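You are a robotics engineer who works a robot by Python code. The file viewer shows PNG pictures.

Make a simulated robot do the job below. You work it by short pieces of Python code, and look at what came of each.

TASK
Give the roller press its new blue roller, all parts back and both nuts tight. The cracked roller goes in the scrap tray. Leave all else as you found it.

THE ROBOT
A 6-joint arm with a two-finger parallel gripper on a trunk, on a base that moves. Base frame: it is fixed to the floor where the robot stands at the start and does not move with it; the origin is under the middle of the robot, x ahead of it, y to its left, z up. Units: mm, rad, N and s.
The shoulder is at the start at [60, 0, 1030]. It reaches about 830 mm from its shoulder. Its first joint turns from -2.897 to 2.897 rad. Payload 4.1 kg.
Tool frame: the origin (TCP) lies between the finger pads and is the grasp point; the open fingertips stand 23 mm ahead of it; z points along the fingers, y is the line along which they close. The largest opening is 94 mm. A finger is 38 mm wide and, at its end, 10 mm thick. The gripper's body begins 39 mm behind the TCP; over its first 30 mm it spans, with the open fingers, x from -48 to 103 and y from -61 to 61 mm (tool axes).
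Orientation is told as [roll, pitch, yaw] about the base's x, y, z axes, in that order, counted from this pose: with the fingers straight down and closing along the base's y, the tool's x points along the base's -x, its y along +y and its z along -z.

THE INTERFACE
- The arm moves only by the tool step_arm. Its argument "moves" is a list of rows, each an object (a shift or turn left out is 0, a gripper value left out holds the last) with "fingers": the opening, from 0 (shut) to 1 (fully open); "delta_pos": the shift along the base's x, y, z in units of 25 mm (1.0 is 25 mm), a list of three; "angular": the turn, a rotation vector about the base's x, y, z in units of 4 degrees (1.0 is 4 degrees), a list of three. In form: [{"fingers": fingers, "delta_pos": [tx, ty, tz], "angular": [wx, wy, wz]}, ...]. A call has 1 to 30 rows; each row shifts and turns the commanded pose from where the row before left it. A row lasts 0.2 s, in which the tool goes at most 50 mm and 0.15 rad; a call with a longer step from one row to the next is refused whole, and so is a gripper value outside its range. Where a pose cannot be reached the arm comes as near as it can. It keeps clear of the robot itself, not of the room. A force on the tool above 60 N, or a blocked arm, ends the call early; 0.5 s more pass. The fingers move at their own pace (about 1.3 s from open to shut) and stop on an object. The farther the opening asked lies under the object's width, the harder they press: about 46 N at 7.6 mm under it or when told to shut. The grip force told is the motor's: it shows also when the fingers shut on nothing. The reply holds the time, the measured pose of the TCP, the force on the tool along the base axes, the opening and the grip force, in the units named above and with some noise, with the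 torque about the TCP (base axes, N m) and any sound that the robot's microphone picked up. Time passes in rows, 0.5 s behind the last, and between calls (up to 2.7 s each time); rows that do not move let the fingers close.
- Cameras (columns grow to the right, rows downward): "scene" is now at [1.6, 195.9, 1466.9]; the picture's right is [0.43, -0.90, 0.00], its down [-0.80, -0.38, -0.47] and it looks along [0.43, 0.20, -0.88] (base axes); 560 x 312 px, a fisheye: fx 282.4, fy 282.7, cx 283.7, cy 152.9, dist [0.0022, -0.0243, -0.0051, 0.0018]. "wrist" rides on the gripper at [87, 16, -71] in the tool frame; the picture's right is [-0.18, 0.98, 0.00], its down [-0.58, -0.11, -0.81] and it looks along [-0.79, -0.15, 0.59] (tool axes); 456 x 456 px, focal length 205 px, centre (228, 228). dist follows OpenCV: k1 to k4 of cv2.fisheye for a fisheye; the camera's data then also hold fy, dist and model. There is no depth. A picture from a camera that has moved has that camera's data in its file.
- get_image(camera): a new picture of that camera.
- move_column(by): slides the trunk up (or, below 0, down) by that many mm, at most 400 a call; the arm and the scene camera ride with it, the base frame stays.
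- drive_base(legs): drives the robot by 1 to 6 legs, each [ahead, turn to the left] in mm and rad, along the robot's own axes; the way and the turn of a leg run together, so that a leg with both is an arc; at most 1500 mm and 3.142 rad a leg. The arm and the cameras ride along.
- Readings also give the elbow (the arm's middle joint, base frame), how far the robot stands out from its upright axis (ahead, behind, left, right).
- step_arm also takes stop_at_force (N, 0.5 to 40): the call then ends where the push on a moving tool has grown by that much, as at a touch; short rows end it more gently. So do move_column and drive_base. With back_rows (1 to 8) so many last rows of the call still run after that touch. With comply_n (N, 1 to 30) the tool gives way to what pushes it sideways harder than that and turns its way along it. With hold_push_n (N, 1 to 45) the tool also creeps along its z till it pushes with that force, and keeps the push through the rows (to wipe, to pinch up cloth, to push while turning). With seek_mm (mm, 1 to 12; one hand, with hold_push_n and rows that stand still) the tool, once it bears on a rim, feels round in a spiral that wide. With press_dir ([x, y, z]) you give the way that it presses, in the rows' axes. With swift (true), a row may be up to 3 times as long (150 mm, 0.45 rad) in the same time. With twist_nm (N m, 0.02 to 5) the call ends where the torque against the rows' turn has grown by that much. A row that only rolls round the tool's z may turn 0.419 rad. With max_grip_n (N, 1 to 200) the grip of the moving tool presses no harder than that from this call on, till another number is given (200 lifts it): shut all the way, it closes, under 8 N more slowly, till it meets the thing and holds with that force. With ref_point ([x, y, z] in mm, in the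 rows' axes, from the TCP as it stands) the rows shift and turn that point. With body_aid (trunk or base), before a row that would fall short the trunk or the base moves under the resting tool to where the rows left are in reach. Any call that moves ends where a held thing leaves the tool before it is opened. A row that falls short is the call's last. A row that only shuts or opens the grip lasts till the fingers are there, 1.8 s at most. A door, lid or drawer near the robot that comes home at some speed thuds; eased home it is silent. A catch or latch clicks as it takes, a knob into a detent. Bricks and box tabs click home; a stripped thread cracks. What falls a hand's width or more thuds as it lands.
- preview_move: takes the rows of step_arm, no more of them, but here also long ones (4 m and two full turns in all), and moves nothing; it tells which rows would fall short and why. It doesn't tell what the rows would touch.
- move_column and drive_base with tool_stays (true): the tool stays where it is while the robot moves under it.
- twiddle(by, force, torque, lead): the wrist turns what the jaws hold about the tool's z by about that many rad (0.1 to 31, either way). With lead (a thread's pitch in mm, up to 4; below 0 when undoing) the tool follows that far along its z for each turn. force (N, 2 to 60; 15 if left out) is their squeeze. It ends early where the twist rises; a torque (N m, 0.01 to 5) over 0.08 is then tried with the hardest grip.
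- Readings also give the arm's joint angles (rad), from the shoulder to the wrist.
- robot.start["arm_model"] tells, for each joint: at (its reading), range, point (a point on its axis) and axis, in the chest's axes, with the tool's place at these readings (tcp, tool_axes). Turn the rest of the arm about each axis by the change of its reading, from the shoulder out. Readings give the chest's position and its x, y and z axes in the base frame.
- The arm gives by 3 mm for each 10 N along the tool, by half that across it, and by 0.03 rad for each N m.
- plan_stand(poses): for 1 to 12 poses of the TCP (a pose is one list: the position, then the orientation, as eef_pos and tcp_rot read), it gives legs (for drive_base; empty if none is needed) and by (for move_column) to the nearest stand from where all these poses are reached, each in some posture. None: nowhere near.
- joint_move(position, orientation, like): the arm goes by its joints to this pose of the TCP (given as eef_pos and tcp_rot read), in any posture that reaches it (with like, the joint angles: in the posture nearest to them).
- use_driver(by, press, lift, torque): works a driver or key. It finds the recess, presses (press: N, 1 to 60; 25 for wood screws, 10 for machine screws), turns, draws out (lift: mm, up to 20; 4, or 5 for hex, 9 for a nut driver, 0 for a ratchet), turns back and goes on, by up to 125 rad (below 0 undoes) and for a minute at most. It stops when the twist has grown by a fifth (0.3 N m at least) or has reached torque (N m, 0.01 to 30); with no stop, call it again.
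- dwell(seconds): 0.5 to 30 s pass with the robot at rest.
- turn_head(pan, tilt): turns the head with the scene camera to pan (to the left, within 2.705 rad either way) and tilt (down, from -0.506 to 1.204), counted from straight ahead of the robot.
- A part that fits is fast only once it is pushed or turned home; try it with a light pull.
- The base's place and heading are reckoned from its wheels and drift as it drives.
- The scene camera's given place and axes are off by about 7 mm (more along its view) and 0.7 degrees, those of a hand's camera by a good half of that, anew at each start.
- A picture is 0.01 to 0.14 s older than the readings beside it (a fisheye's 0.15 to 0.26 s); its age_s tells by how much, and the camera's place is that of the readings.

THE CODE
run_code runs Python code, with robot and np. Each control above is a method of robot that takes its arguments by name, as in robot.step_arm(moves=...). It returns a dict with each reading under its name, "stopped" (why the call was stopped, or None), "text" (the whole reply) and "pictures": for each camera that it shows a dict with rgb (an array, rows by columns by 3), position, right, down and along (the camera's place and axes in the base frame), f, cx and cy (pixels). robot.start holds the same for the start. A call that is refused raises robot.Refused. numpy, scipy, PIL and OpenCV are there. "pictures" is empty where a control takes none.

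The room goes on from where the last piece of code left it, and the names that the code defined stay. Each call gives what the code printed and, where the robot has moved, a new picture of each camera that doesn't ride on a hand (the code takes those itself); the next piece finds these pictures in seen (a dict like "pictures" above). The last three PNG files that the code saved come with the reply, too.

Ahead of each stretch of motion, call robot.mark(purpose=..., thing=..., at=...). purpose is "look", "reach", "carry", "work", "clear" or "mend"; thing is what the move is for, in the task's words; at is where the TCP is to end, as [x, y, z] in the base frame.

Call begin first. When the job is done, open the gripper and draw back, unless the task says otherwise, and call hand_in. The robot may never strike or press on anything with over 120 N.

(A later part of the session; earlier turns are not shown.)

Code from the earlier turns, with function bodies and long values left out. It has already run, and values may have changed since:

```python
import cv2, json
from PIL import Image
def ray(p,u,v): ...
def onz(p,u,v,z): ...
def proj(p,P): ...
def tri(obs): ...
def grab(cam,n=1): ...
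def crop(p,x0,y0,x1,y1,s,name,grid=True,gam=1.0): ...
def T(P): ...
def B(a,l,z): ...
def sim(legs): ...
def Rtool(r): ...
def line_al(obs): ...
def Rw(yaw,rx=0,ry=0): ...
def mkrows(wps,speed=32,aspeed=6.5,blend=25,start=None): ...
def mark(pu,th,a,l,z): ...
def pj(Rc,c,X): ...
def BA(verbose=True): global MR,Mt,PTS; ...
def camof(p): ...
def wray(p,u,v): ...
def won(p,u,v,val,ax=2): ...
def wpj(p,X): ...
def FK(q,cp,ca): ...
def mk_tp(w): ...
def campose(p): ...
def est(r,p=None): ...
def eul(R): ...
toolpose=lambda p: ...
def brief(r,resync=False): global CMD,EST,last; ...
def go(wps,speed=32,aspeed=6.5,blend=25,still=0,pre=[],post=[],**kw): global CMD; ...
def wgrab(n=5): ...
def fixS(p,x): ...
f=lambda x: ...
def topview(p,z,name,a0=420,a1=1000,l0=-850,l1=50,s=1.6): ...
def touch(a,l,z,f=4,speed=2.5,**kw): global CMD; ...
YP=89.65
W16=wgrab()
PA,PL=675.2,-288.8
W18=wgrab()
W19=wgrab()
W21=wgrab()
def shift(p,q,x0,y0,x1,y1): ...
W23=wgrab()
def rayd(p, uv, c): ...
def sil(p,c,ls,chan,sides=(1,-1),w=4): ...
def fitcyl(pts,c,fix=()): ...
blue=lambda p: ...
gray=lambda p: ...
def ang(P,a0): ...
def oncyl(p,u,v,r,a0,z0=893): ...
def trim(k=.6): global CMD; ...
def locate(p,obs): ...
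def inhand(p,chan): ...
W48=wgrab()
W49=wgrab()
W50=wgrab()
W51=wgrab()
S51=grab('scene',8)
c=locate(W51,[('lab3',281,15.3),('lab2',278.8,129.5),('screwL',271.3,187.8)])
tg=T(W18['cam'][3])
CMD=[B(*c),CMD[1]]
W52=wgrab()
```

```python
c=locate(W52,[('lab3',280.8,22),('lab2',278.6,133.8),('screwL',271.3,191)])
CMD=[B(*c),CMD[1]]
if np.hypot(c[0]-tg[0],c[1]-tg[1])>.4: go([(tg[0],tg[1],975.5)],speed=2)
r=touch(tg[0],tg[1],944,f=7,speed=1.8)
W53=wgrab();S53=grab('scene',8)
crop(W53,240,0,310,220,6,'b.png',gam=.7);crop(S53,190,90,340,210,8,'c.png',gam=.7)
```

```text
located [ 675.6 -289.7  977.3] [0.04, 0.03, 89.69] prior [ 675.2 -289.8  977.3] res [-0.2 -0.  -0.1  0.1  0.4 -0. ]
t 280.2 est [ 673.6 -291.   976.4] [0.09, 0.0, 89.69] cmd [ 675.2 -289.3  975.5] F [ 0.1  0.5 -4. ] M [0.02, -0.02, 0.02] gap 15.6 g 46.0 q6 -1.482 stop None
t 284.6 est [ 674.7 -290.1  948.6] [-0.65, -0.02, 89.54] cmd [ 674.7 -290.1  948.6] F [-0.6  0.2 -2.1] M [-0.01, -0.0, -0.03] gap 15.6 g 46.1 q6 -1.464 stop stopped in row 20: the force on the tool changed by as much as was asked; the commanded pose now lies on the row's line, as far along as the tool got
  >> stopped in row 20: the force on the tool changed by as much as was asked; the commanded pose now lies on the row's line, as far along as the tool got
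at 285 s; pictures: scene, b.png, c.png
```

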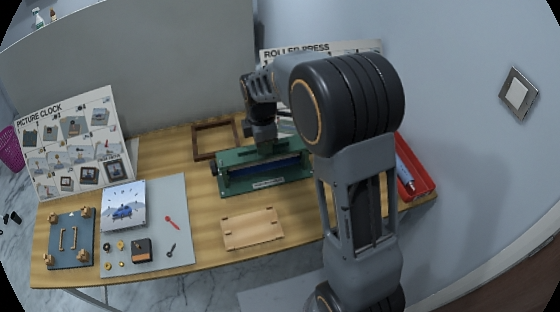

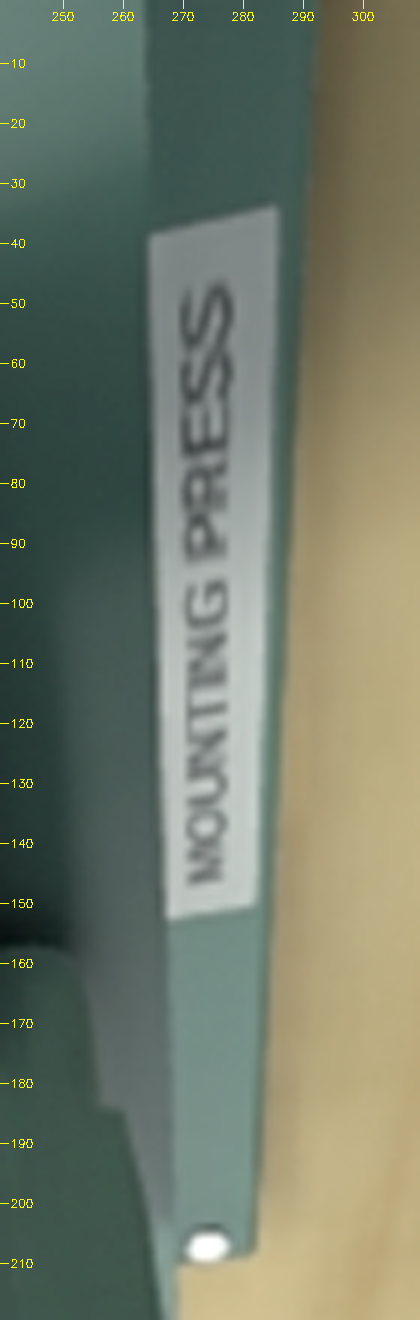

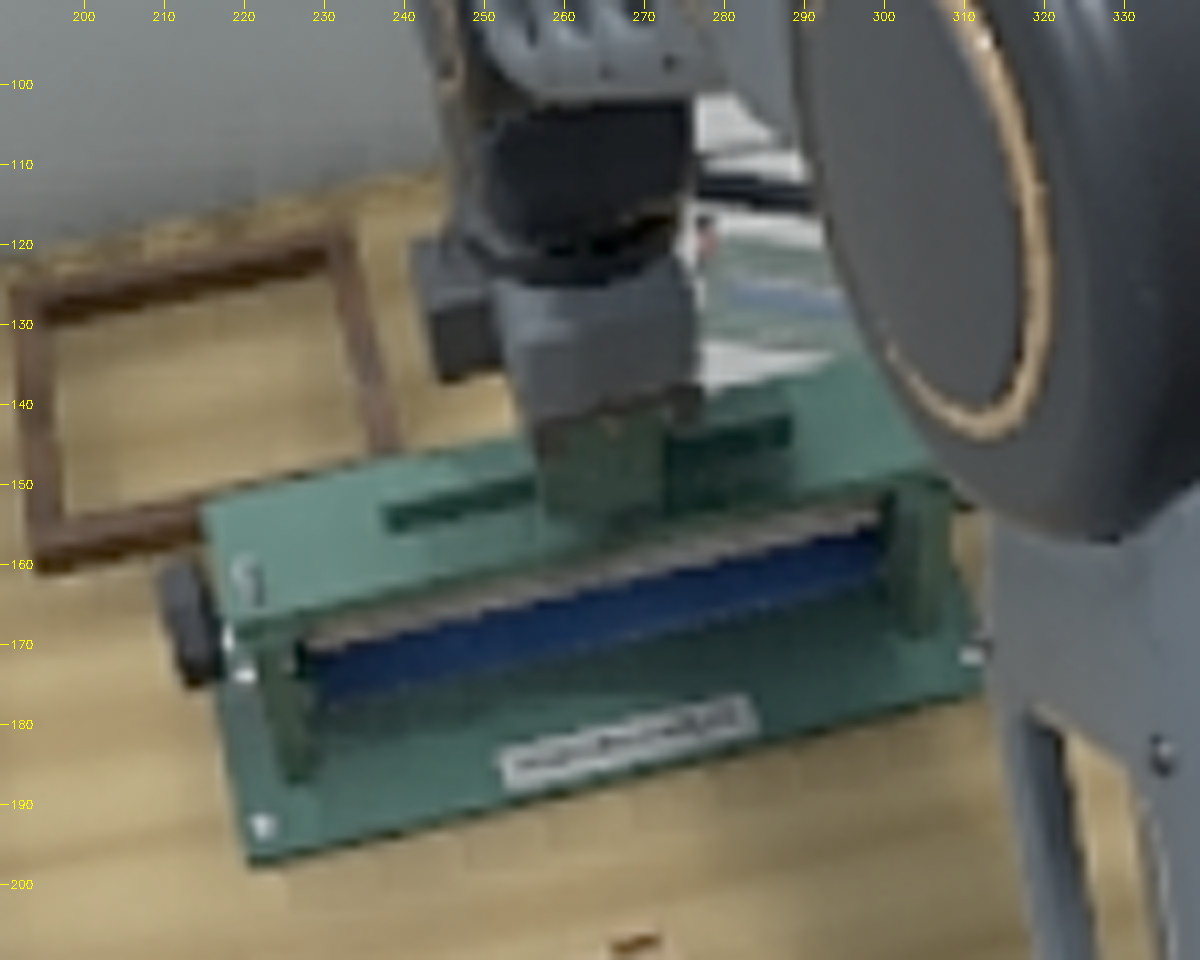

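```python
mark('clear','bridge of the roller press',PA,PL,990)
go([],pre=[dict(fingers=.42)]);trim(.6)
W54=wgrab()
mark('reach','right nut',655,-510,846)
go([(PA,PL,992),(675.6,-370,1015,YP,.45)],blend=22,speed=28,still=1)
W55=wgrab()
Image.fromarray(np.hstack([cv2.resize(p['rgb'][0:260,150:300],None,fx=4,fy=4,interpolation=cv2.INTER_CUBIC) for p in (W16,W55)])).save('a.png')
crop(W55,160,10,290,120,9,'b.png',gam=.7)
for k in ('studR','brFR','brBR','brBL','brFL','screwBR','lab3'):print(k,wpj(W55,PTS[k]))
```

```text
t 285.4 est [ 674.9 -290.8  948.8] [-0.18, -0.15, 89.62] cmd [ 675.2 -289.3  948.6] Fm [-0.2  0.6 -0.5] M [0.01, 0.0, 0.0] gap 39.3 g 0.0 q6 -1.475 stop None
t 287.4 est [ 674.5 -370.9 1015.6] [-0.14, -0.17, 89.59] cmd [ 675.6 -370.  1015. ] F [0.6 0.1 0.3] M [-0.01, 0.01, -0.02] gap 42.5 g 0.0 q6 -1.656 stop None
studR [188.3  96. ]
brFR [253.7  51. ]
brBR [173.6  69.4]
brBL [233.2 252.6]
brFL [266.1 249.8]
screwBR [170.1  33.4]
lab3 [274.2 109.3]
at 287 s; pictures: scene, a.png, b.png
```

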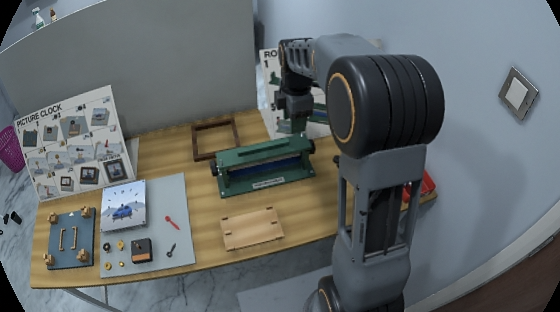

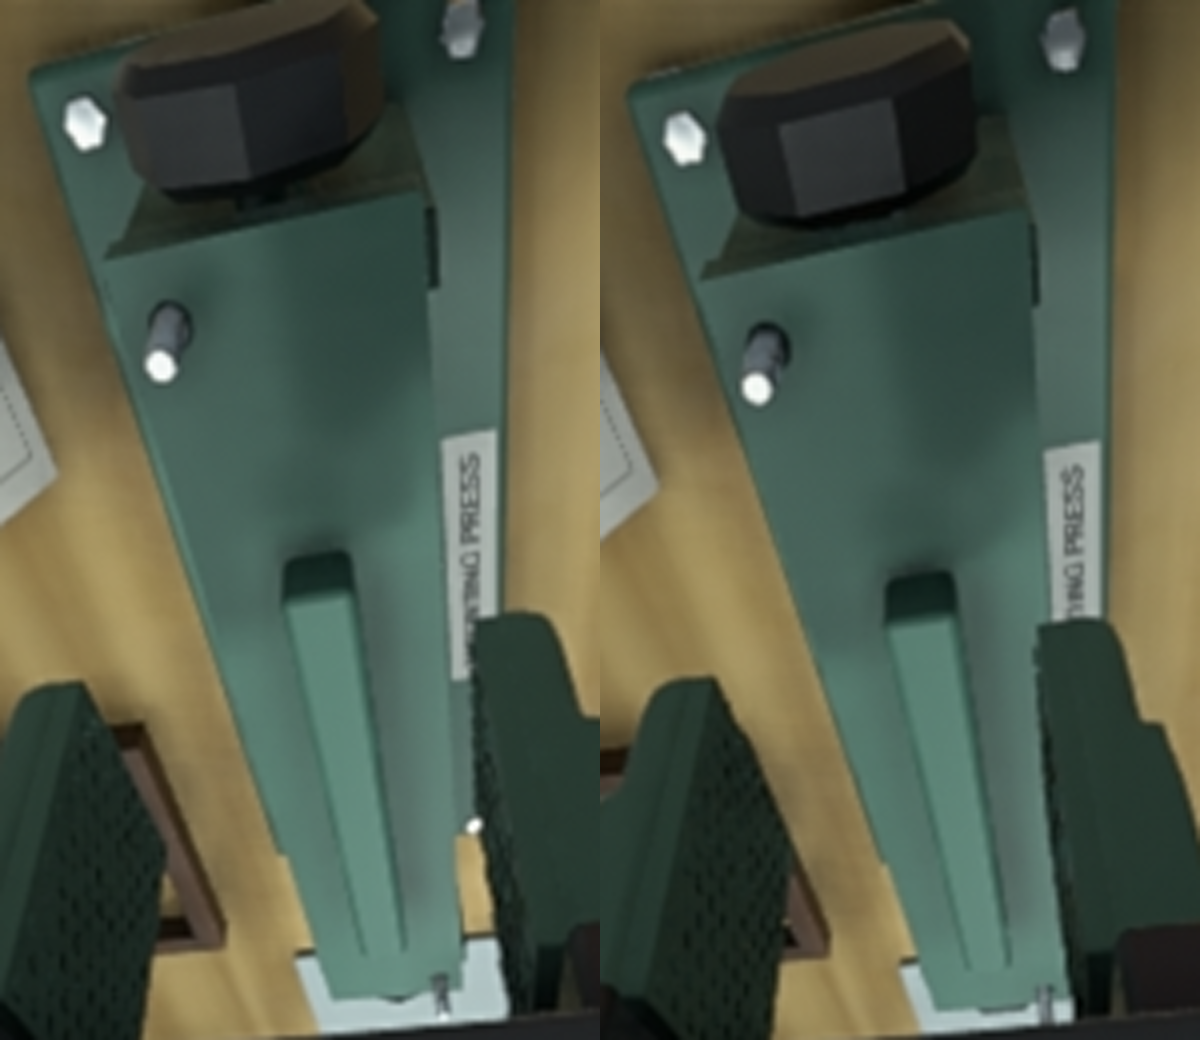

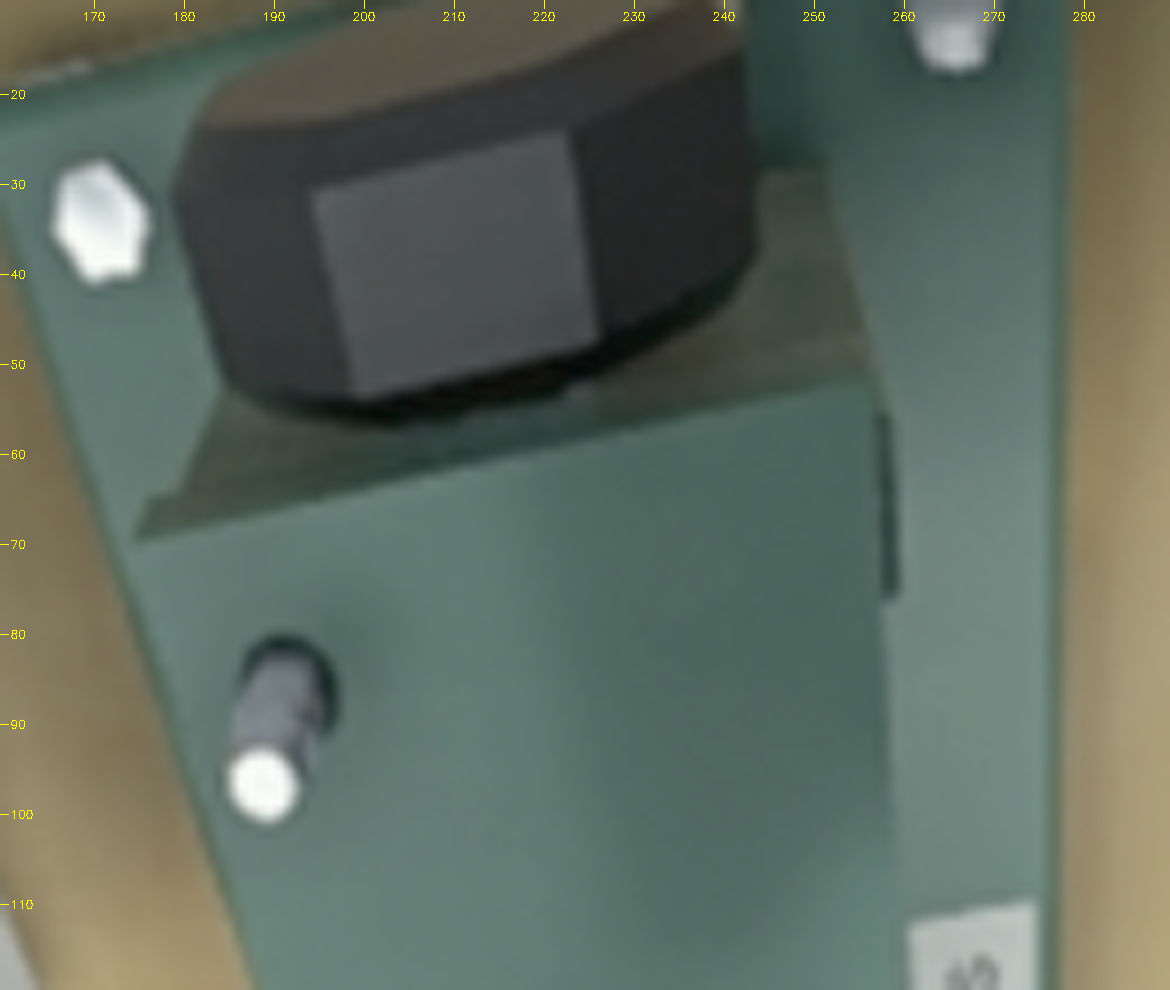

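```python
trim(.7);CMD[1]=Rw(YP,-.1,-.1)
go([(657,-505,985,90),(654.5,-510.2,930),(654.5,-510.2,868)],blend=35,still=2)
W56=wgrab()
crop(W56,170,120,280,230,8,'a.png',gam=.6)
print(wpj(W56,(654.5,-510.2,833.5)))
```

```text
t 289.9 est [ 654.1 -510.5  867. ] [0.16, 0.09, 89.95] cmd [ 654.5 -510.2  868. ] Fm [ 0.3  0.1 -0.7] M [-0.03, -0.04, -0.03] gap 42.5 g 0.1 q6 -1.977 stop None
[223.3 176. ]
at 290 s; pictures: scene, a.png
```

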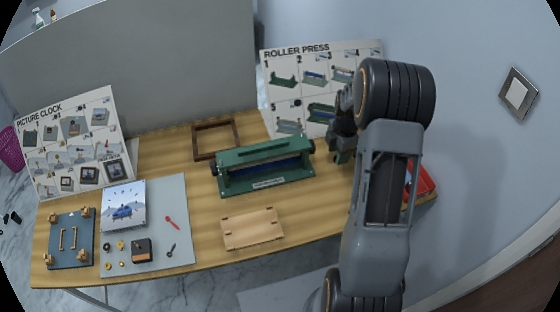

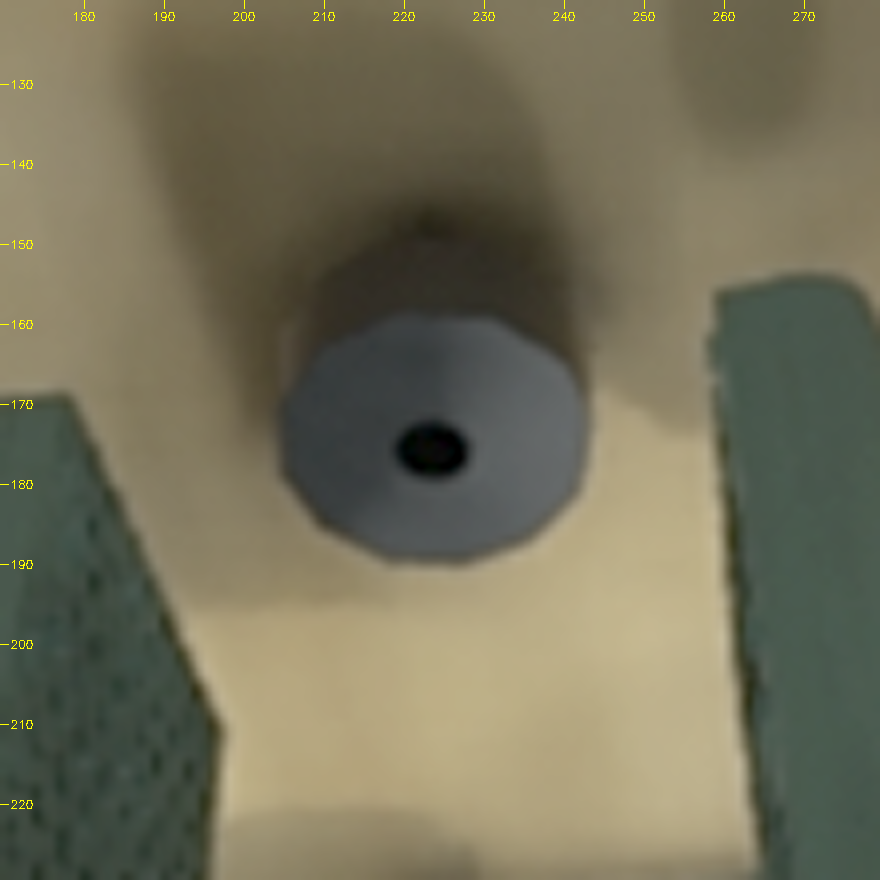

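```python
go([(654.5,-510.2,847)],speed=8,still=1)
go([],pre=[dict(fingers=0)],still=1,max_grip_n=25)
W57=wgrab();sR=PTS['studR'].copy();sL=PTS['studL'].copy()
mark('carry','right nut',sR[0],sR[1],952)
go([(654.5,-510.2,965),(680,-440,1003),(sR[0],sR[1],1000),(sR[0],sR[1],985)],speed=26,blend=25,still=2)
W58=wgrab()
crop(W57,170,120,280,230,8,'a.png',gam=.6);crop(W58,150,90,310,230,8,'b.png',gam=.6)
print(wpj(W58,sR))
```

```text
t 291.4 est [ 654.4 -510.2  846.1] [0.2, 0.06, 89.94] cmd [ 654.5 -510.2  847. ] F [ 0.1  0.7 -0.2] M [0.01, -0.01, 0.03] gap 42.5 g 0.1 q6 -1.977 stop None
t 293.0 est [ 654.2 -510.2  846.4] [0.19, 0.11, 89.97] cmd [ 654.5 -510.2  847. ] Fm [-0.1  0.  -0.2] M [0.01, -0.01, -0.04] gap 25.1 g 22.2 q6 -1.977 stop None
t 295.9 est [ 692.5 -403.3  984.2] [0.23, 0.12, 89.94] cmd [ 692.3 -403.8  985. ] Fm [ 0.4  0.1 -0.2] M [0.04, 0.01, -0.01] gap 25.1 g 22.2 q6 -1.731 stop None
[223.9 163.2]
at 296 s; pictures: scene, a.png, b.png
```

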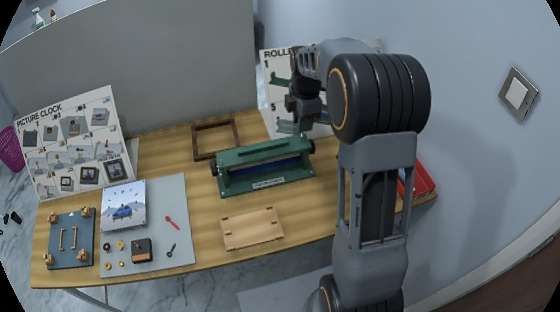

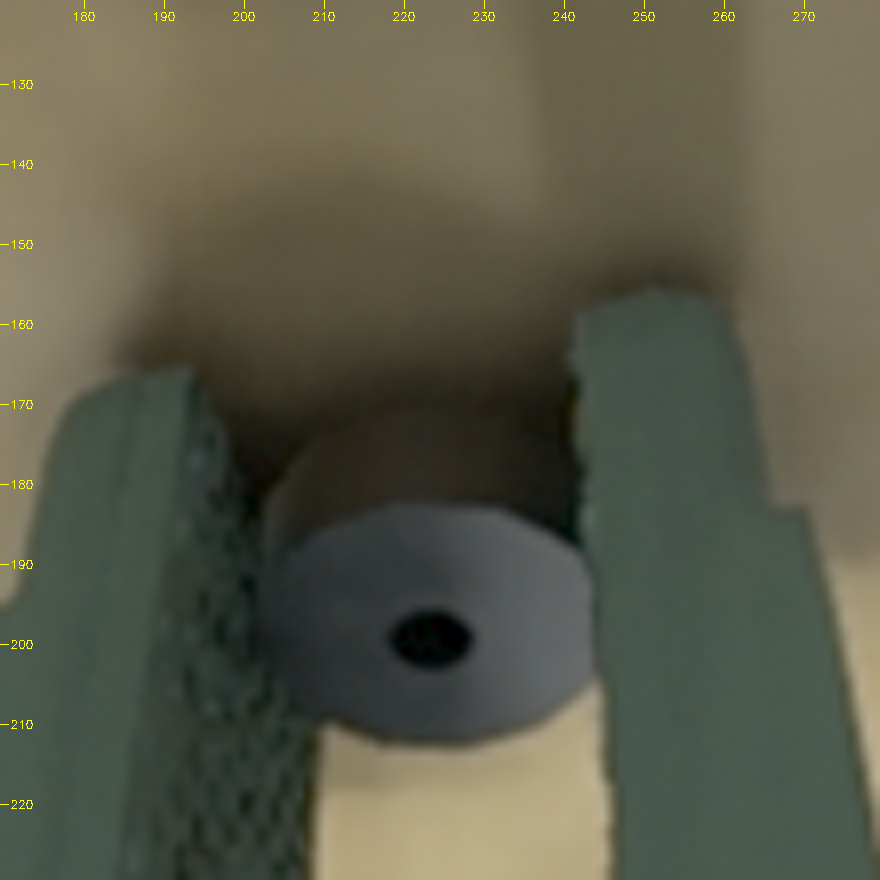

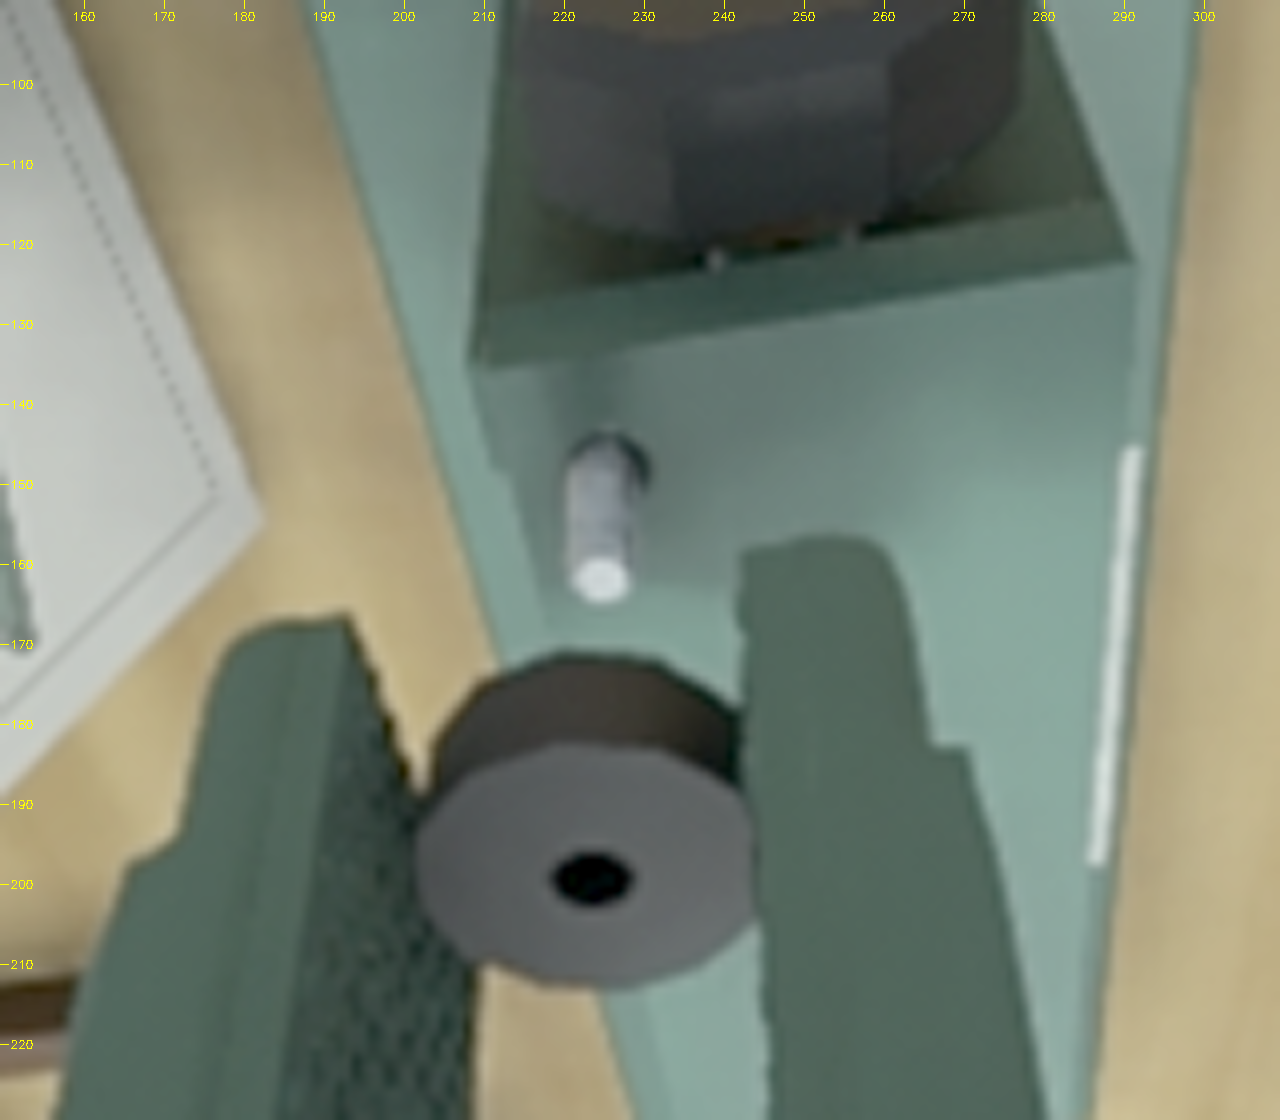

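```python
st=won(W58,224.6,162,938.2);tc=T(W58['tcp']);nu=won(W58,223.5,199.3,tc[2]-13.0);d=(st-nu)[:2];print(st,nu,tc,d)
c=T(CMD[0]);a,l=c[0]+d[0],c[1]+d[1]
go([(a,l,969)],speed=6)
r=touch(a,l,948,f=5,speed=1.3)
W59=wgrab()
crop(W59,150,110,310,230,8,'b.png',gam=.6)
```

```text
[ 691.6 -404.6  938.2] [ 692.2 -403.6  971.5] [ 692.4 -403.5  984.5] [-0.6 -1. ]
t 297.2 est [ 691.7 -404.3  968.8] [0.19, 0.08, 89.94] cmd [ 691.6 -404.8  969. ] F [ 0.2 -0.3 -0.1] M [0.01, 0.01, -0.02] gap 25.1 g 22.4 q6 -1.733 stop None
t 299.1 est [ 691.4 -404.4  964.2] [0.24, 0.05, 89.97] cmd [ 691.4 -404.4  964.2] F [1.  0.6 0.6] M [0.03, -0.03, -0.01] gap 25.1 g 22.4 q6 -1.735 stop stopped in row 7: the force on the tool changed by as much as was asked; the commanded pose now lies on the row's line, as far along as the tool got
  >> stopped in row 7: the force on the tool changed by as much as was asked; the commanded pose now lies on the row's line, as far along as the tool got
at 299 s; pictures: scene, b.png
```

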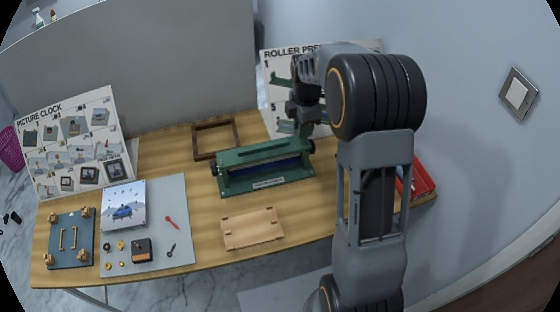

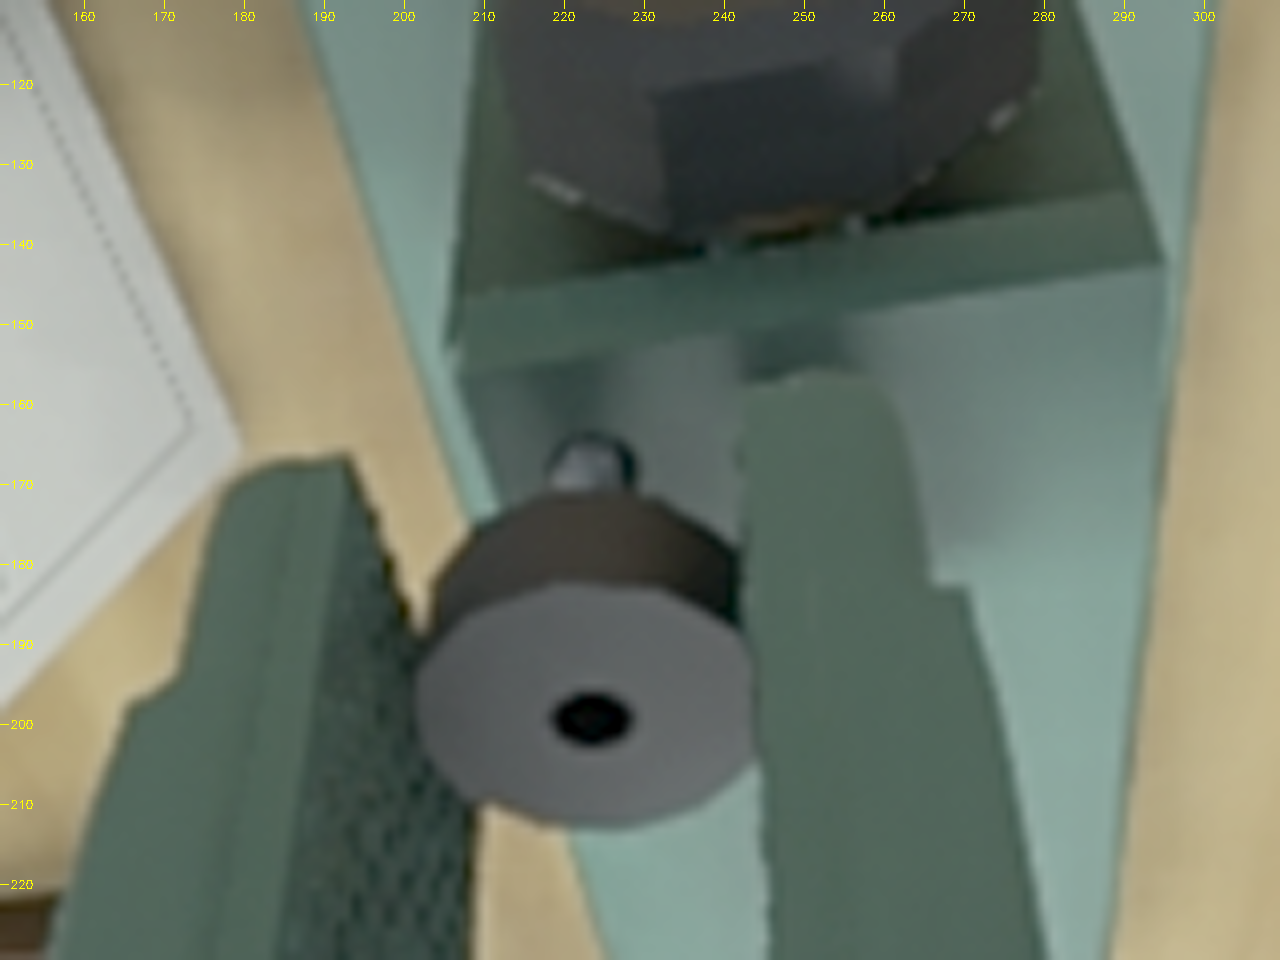

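```python
for p,fr,br in[(W58,(291.3,122),(208.3,135.5)),(W59,(295.2,142),(206.5,156.8)),(W55,(256,51.3),(174.3,70))]:
    print(won(p,*fr,921.1),won(p,*br,921.1))
print('stud',won(W58,224.6,162,938.2),won(W55,189,96.8,938.2))
print('stud base front',won(W58,225,144.2,921.1),won(W59,223,164.5,921.1),'hole front',won(W58,225.5,143,921.1),won(W59,223.5,163.2,921.1))
print('stud side',won(W58,220.3,151,-404,1),won(W58,228.6,151,-404,1),won(W59,218.5,170,-404,1),won(W59,227.3,170,-404,1))
print('nut',won(W59,223.5,199.3,952.3))
```

```text
[ 645.7 -414.6  921.1] [ 701.  -415.4  921.1]
[ 646.1 -414.2  921.1] [ 700.9 -413.9  921.1]
[ 646.3 -414.1  921.1] [ 700.3 -414.4  921.1]
stud [ 691.6 -404.6  938.2] [ 692.  -403.2  938.2]
stud base front [ 691.  -406.9  921.1] [ 691.7 -406.2  921.1] hole front [ 690.5 -407.7  921.1] [ 691.2 -407.2  921.1]
stud side [ 695.  -404.   923.9] [ 688.9 -404.   925.6] [ 695.2 -404.   923.2] [ 689.2 -404.   924.5]
nut [ 691.1 -405.8  952.3]
at 299 s; pictures: none, as the robot has not moved
```

```python
c=T(CMD[0])
go([(c[0]+.8,c[1]+1.4,c[2]+.4)],speed=2)
r=go([],still=4,hold_push_n=5,seek_mm=3)
W60=wgrab()
crop(W60,150,110,310,230,8,'b.png',gam=.6)
```

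```text
t 299.9 est [ 691.5 -403.3  964.8] [0.18, 0.1, 89.96] cmd [ 692.4 -403.4  964.6] F [-0.9  0.1 -0.7] M [-0.01, 0.01, 0.01] gap 25.1 g 22.2 q6 -1.731 stop None
t 305.5 est [ 691.9 -403.   951.9] [0.44, 0.08, 89.98] cmd [ 691.9 -403.   951.9] Fm [-0.1 -0.6  3.6] M [0.09, -0.03, 0.01] gap 25.1 g 22.4 q6 -1.737 stop stopped in row 4: it sank and bears again, or is held from two sides; the commanded pose is now the measured one
  >> the tool went since the first touch: [0.1, 0.0, 0.0]
  >> stopped in row 4: it sank and bears again, or is held from two sides; the commanded pose is now the measured one
at 305 s; pictures: scene, b.png
```

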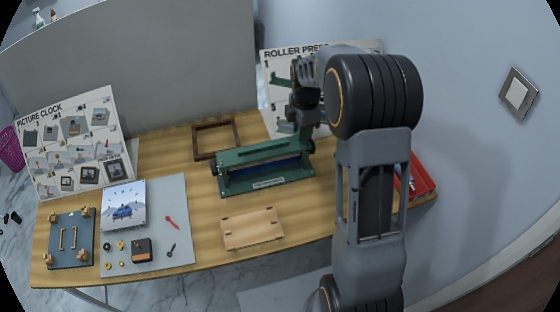

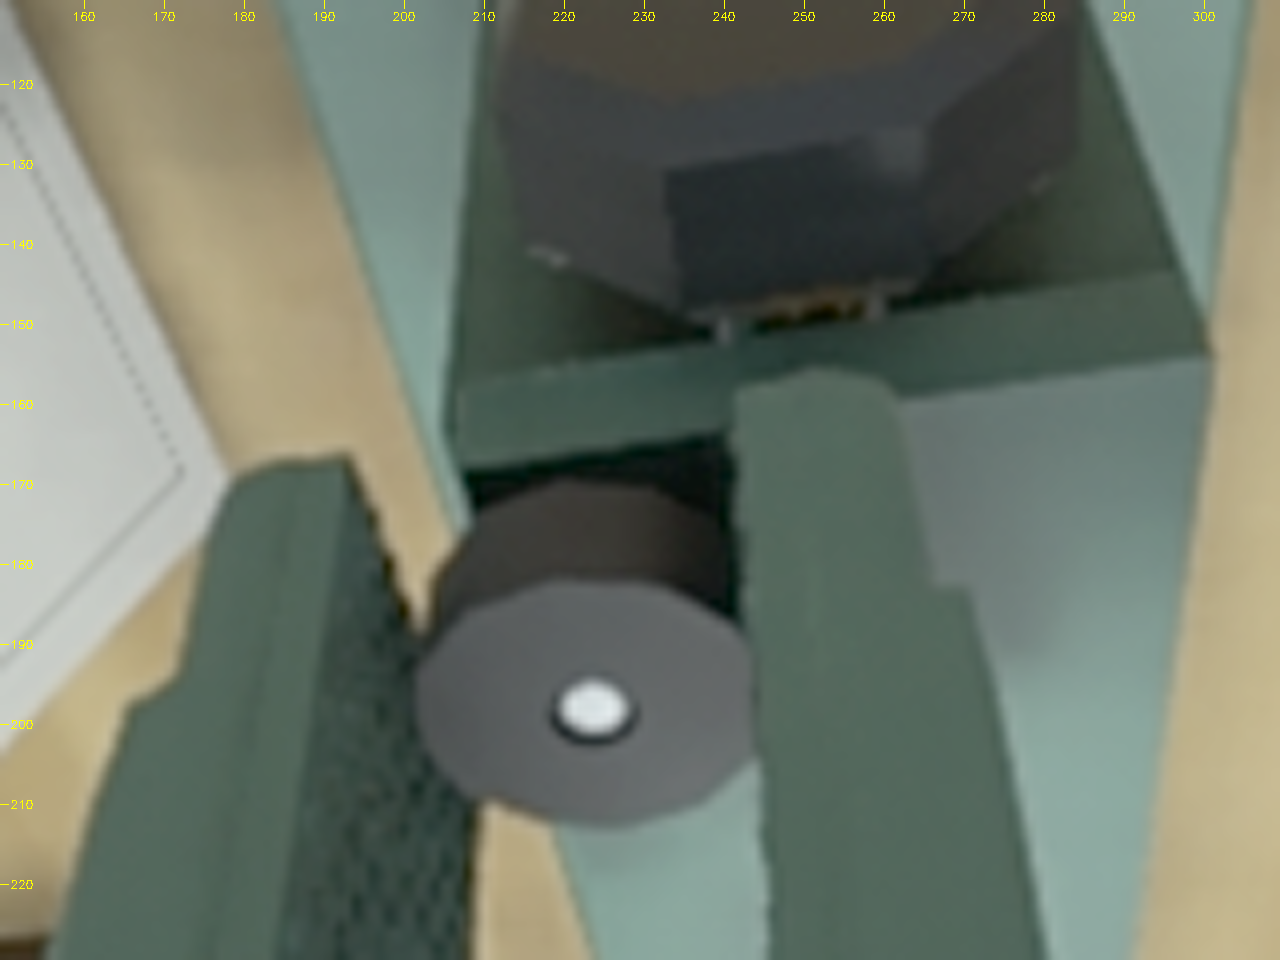

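```python
mark('work','right nut',sR[0],sR[1],947.5)
go([],still=1,max_grip_n=200)
brief(robot.twiddle(by=31,lead=1.0,torque=0.6,force=20),True)
W61=wgrab()
crop(W61,150,110,310,240,8,'b.png',gam=.6)
```

```text
t 306.1 est [ 691.9 -403.   952. ] [0.5, 0.08, 90.0] cmd [ 691.9 -403.   951.9] Fm [-2.1  2.7  1.1] M [0.01, 0.0, 0.0] gap 24.7 g 44.5 q6 -1.738 stop None
t 382.4 est [ 692.2 -404.   945.6] [-0.03, 0.23, 21.77] cmd [ 692.2 -404.   945.6] Fm [-0.1 -0.   0.1] M [0.0, -0.03, -0.01] gap 39.0 g 0.1 q6 -0.539 stop the twist at the wrist rose to the torque asked for
  >> fingers rolled: 26.861
  >> strokes: 13
  >> stopped: the twist at the wrist rose to the torque asked for
at 382 s; pictures: scene, b.png
```

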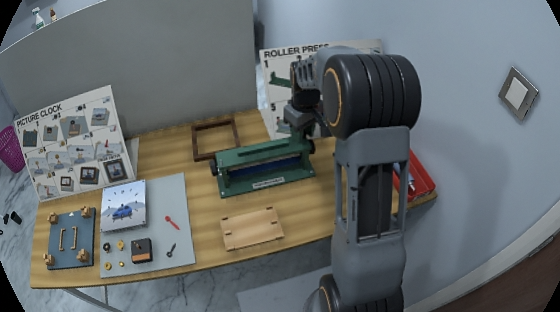

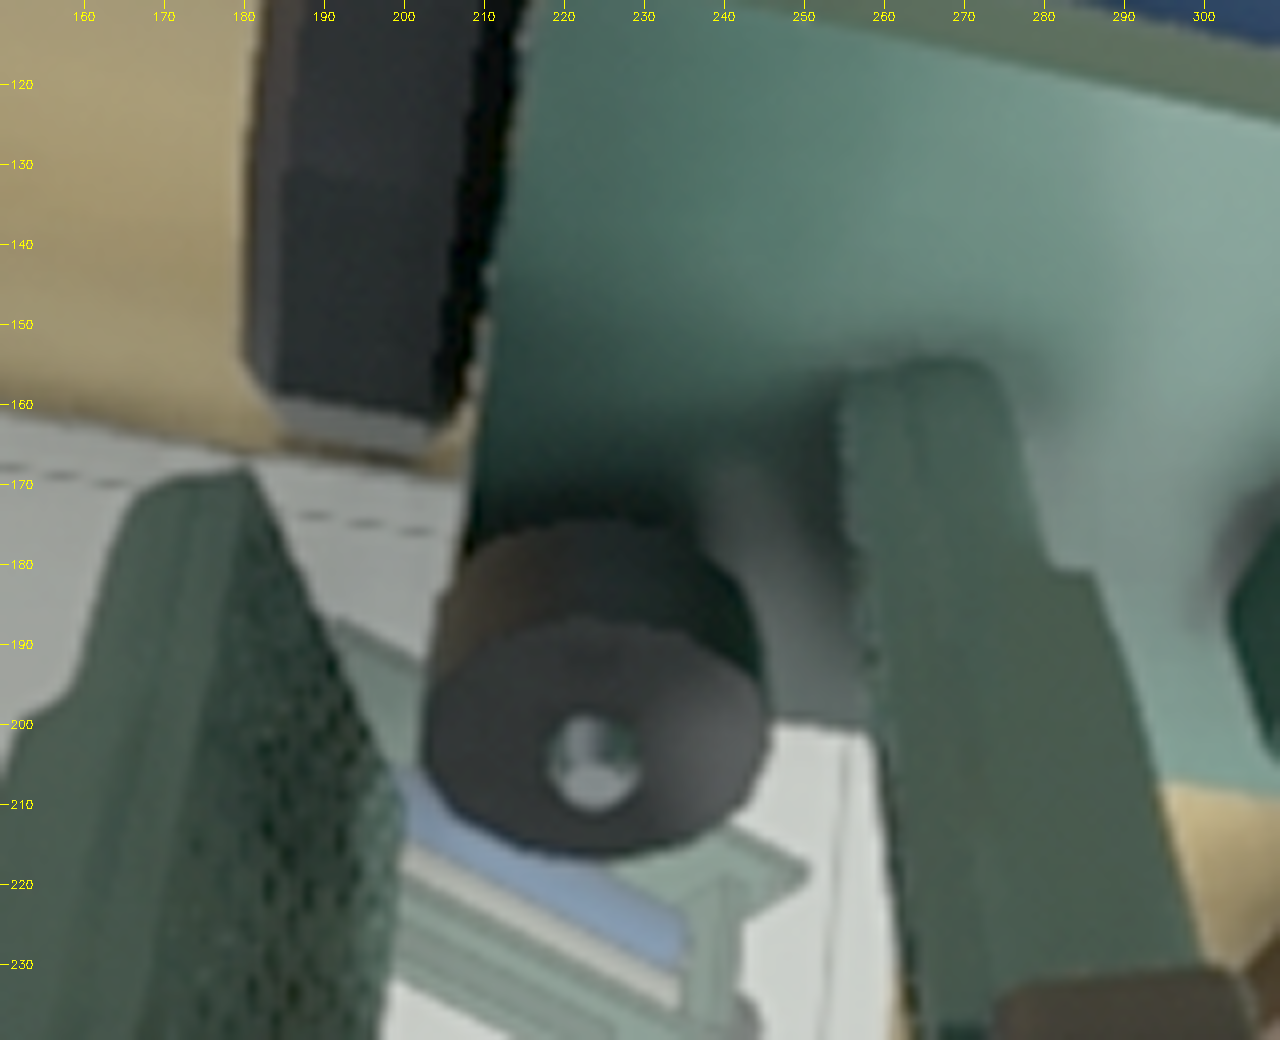

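```python
c=T(CMD[0])
mark('clear','right nut',c[0],c[1],985)
rows=mkrows([(c[0],c[1],1000,None,.45),(654.4,-580,965,0),(654.4,-580,868)],30,6.5,25,start=CMD)
mark('reach','left nut',654.4,-580,846)
go([],pre=rows,still=2)
W62=wgrab()
crop(W62,170,120,280,230,8,'a.png',gam=.6)
print(wpj(W62,(654.4,-580,833.5)))
```

```text
t 385.5 est [ 654.7 -578.9  866.4] [0.25, 0.15, -0.02] cmd [ 654.4 -580.   868. ] Fm [ 0.2  0.3 -0.3] M [-0.05, -0.01, 0.02] gap 42.0 g 0.1 q6 -0.534 stop None
[222.5 176.2]
at 386 s; pictures: scene, a.png
```

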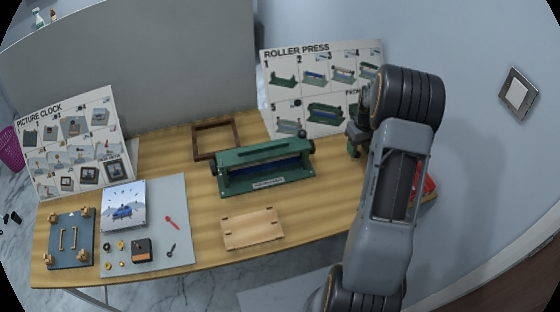

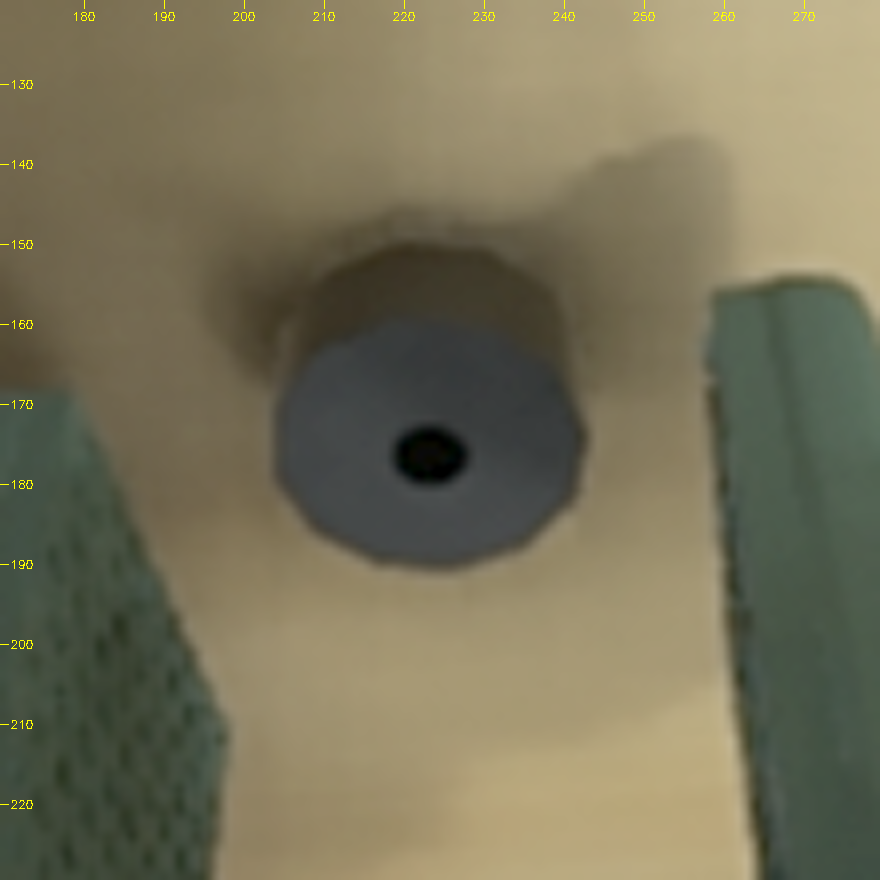

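```python
CMD[1]=Rw(0,.18,.1)
go([(654.4,-580.3,847.2,0)],speed=8,still=1)
go([],pre=[dict(fingers=0)],still=1,max_grip_n=25)
W63=wgrab()
mark('carry','left nut',sL[0],sL[1],952)
go([(654.4,-580.3,955),(655,-480,1005),(sL[0],sL[1]-.7,1002),(sL[0],sL[1]-.7,982)],speed=30,blend=25,still=2)
W64=wgrab()
crop(W64,110,20,290,230,6,'b.png',gam=.6);crop(W64,185,130,265,220,10,'a.png',gam=.6)
for k in ('studL','screwL','lab1','lab2'):print(k,wpj(W64,PTS[k]))
```

```text
t 386.9 est [ 654.3 -579.6  846.1] [-0.29, -0.12, -0.12] cmd [ 654.4 -580.3  847.2] F [ 0.4 -0.7  0.3] M [-0.03, -0.02, 0.0] gap 42.0 g 0.0 q6 -0.525 stop None
t 388.4 est [ 654.3 -579.6  846.8] [-0.33, -0.14, -0.07] cmd [ 654.4 -580.3  847.2] Fm [-0.   0.   0.1] M [-0.04, 0.01, 0.0] gap 25.0 g 21.5 q6 -0.525 stop None
t 392.9 est [ 656.5 -174.4  982.5] [-0.37, -0.11, -0.03] cmd [ 657.9 -174.6  982. ] Fm [ 0.   0.4 -0.1] M [-0.0, 0.01, 0.03] gap 25.0 g 22.1 q6 0.354 stop None
studL [225.2 166.5]
screwL [238.6  62.5]
lab1 [152.5  90.8]
lab2 [144.1  70.7]
at 393 s; pictures: scene, b.png, a.png
```

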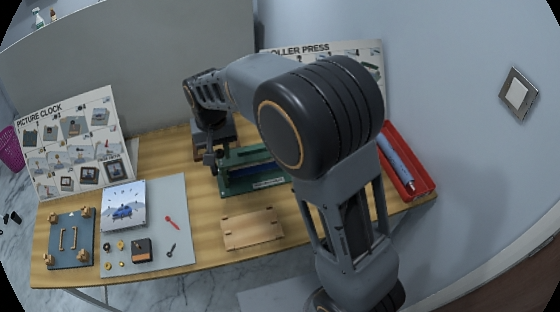

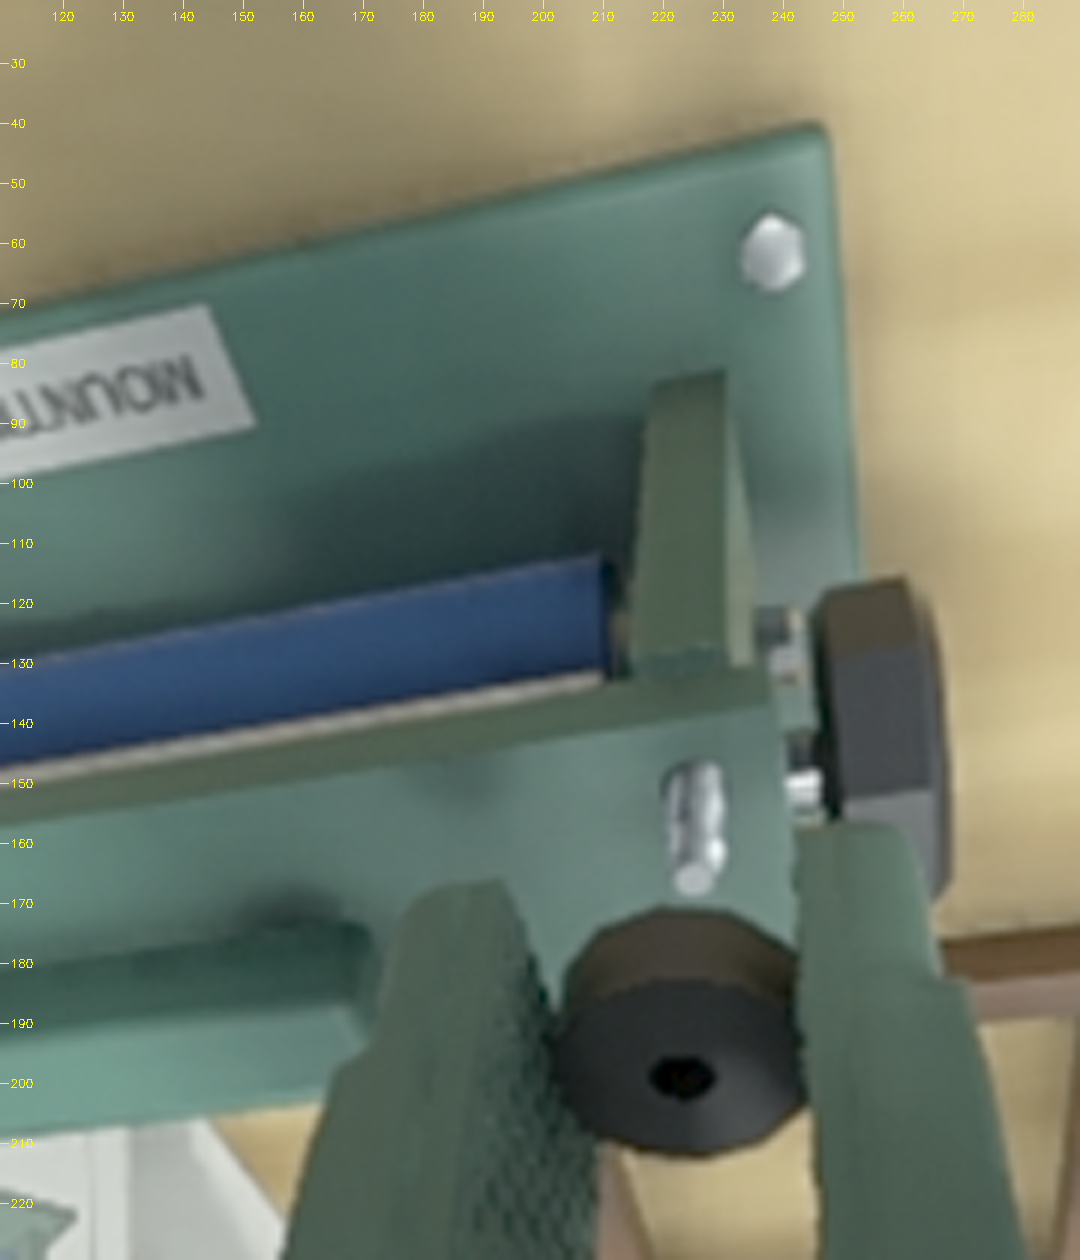

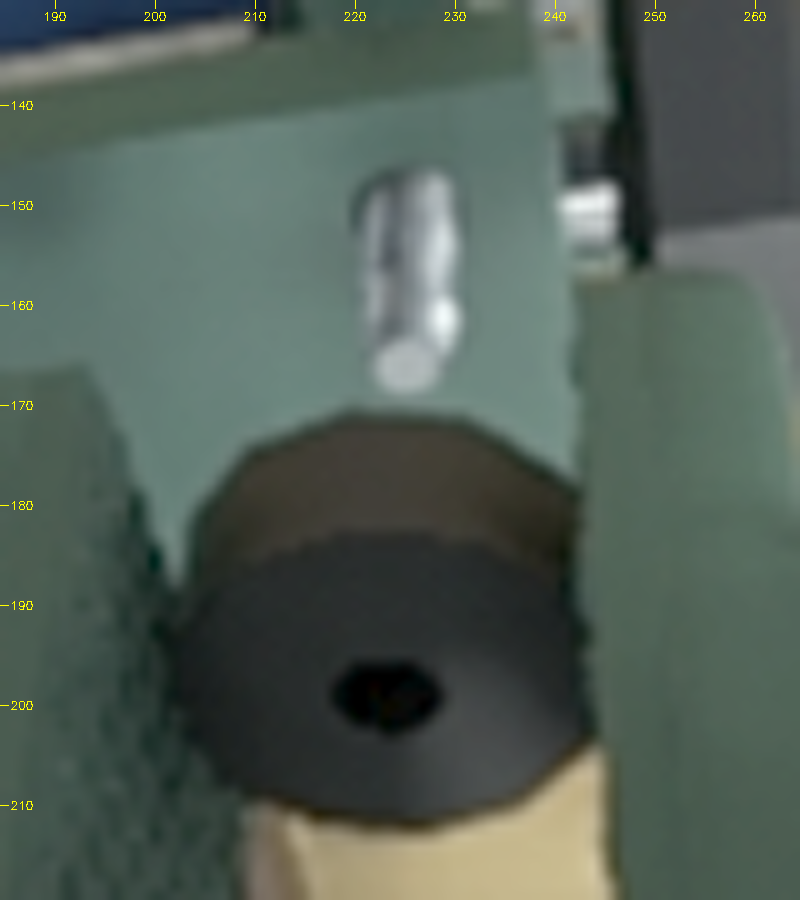

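```python
c=locate(W64,[('studL',225.1,166.1),('screwL',238.4,61.7),('lab1',152.3,90.3),('lab2',143.8,70)])
print('nut',won(W64,223.3,199.1,c[2]-12.7))
CMD=[B(*c),Rw(0,-.25,-.1)]
go([(658.4,-173.7,966.5,0)],speed=5)
r=go([],still=4,hold_push_n=5,seek_mm=3)
W65=wgrab()
crop(W65,150,110,310,230,8,'b.png',gam=.6)
```

```text
located [ 657.5 -174.5  982.2] [-0.28, -0.1, -0.02] prior [ 657.1 -174.5  982.3] res [ 0.  -0.1  0.1  0.1 -0.1 -0.1 -0.   0.1]
nut [ 656.9 -174.4  969.5]
t 394.2 est [ 658.9 -174.7  966.2] [0.14, -0.27, -0.06] cmd [ 658.4 -173.7  966.5] F [ 0.1  0.3 -0.3] M [0.03, 0.0, -0.01] gap 25.0 g 22.1 q6 0.346 stop None
t 412.6 est [ 658.3 -174.3  951.5] [0.15, 0.09, 0.75] cmd [ 658.3 -174.3  951.5] Fm [-0.3 -0.3  3.9] M [0.03, 0.02, 0.04] gap 25.0 g 21.6 q6 0.328 stop None
  >> the tool went since the first touch: [0.1, 0.0, -0.4]
at 413 s; pictures: scene, b.png
```

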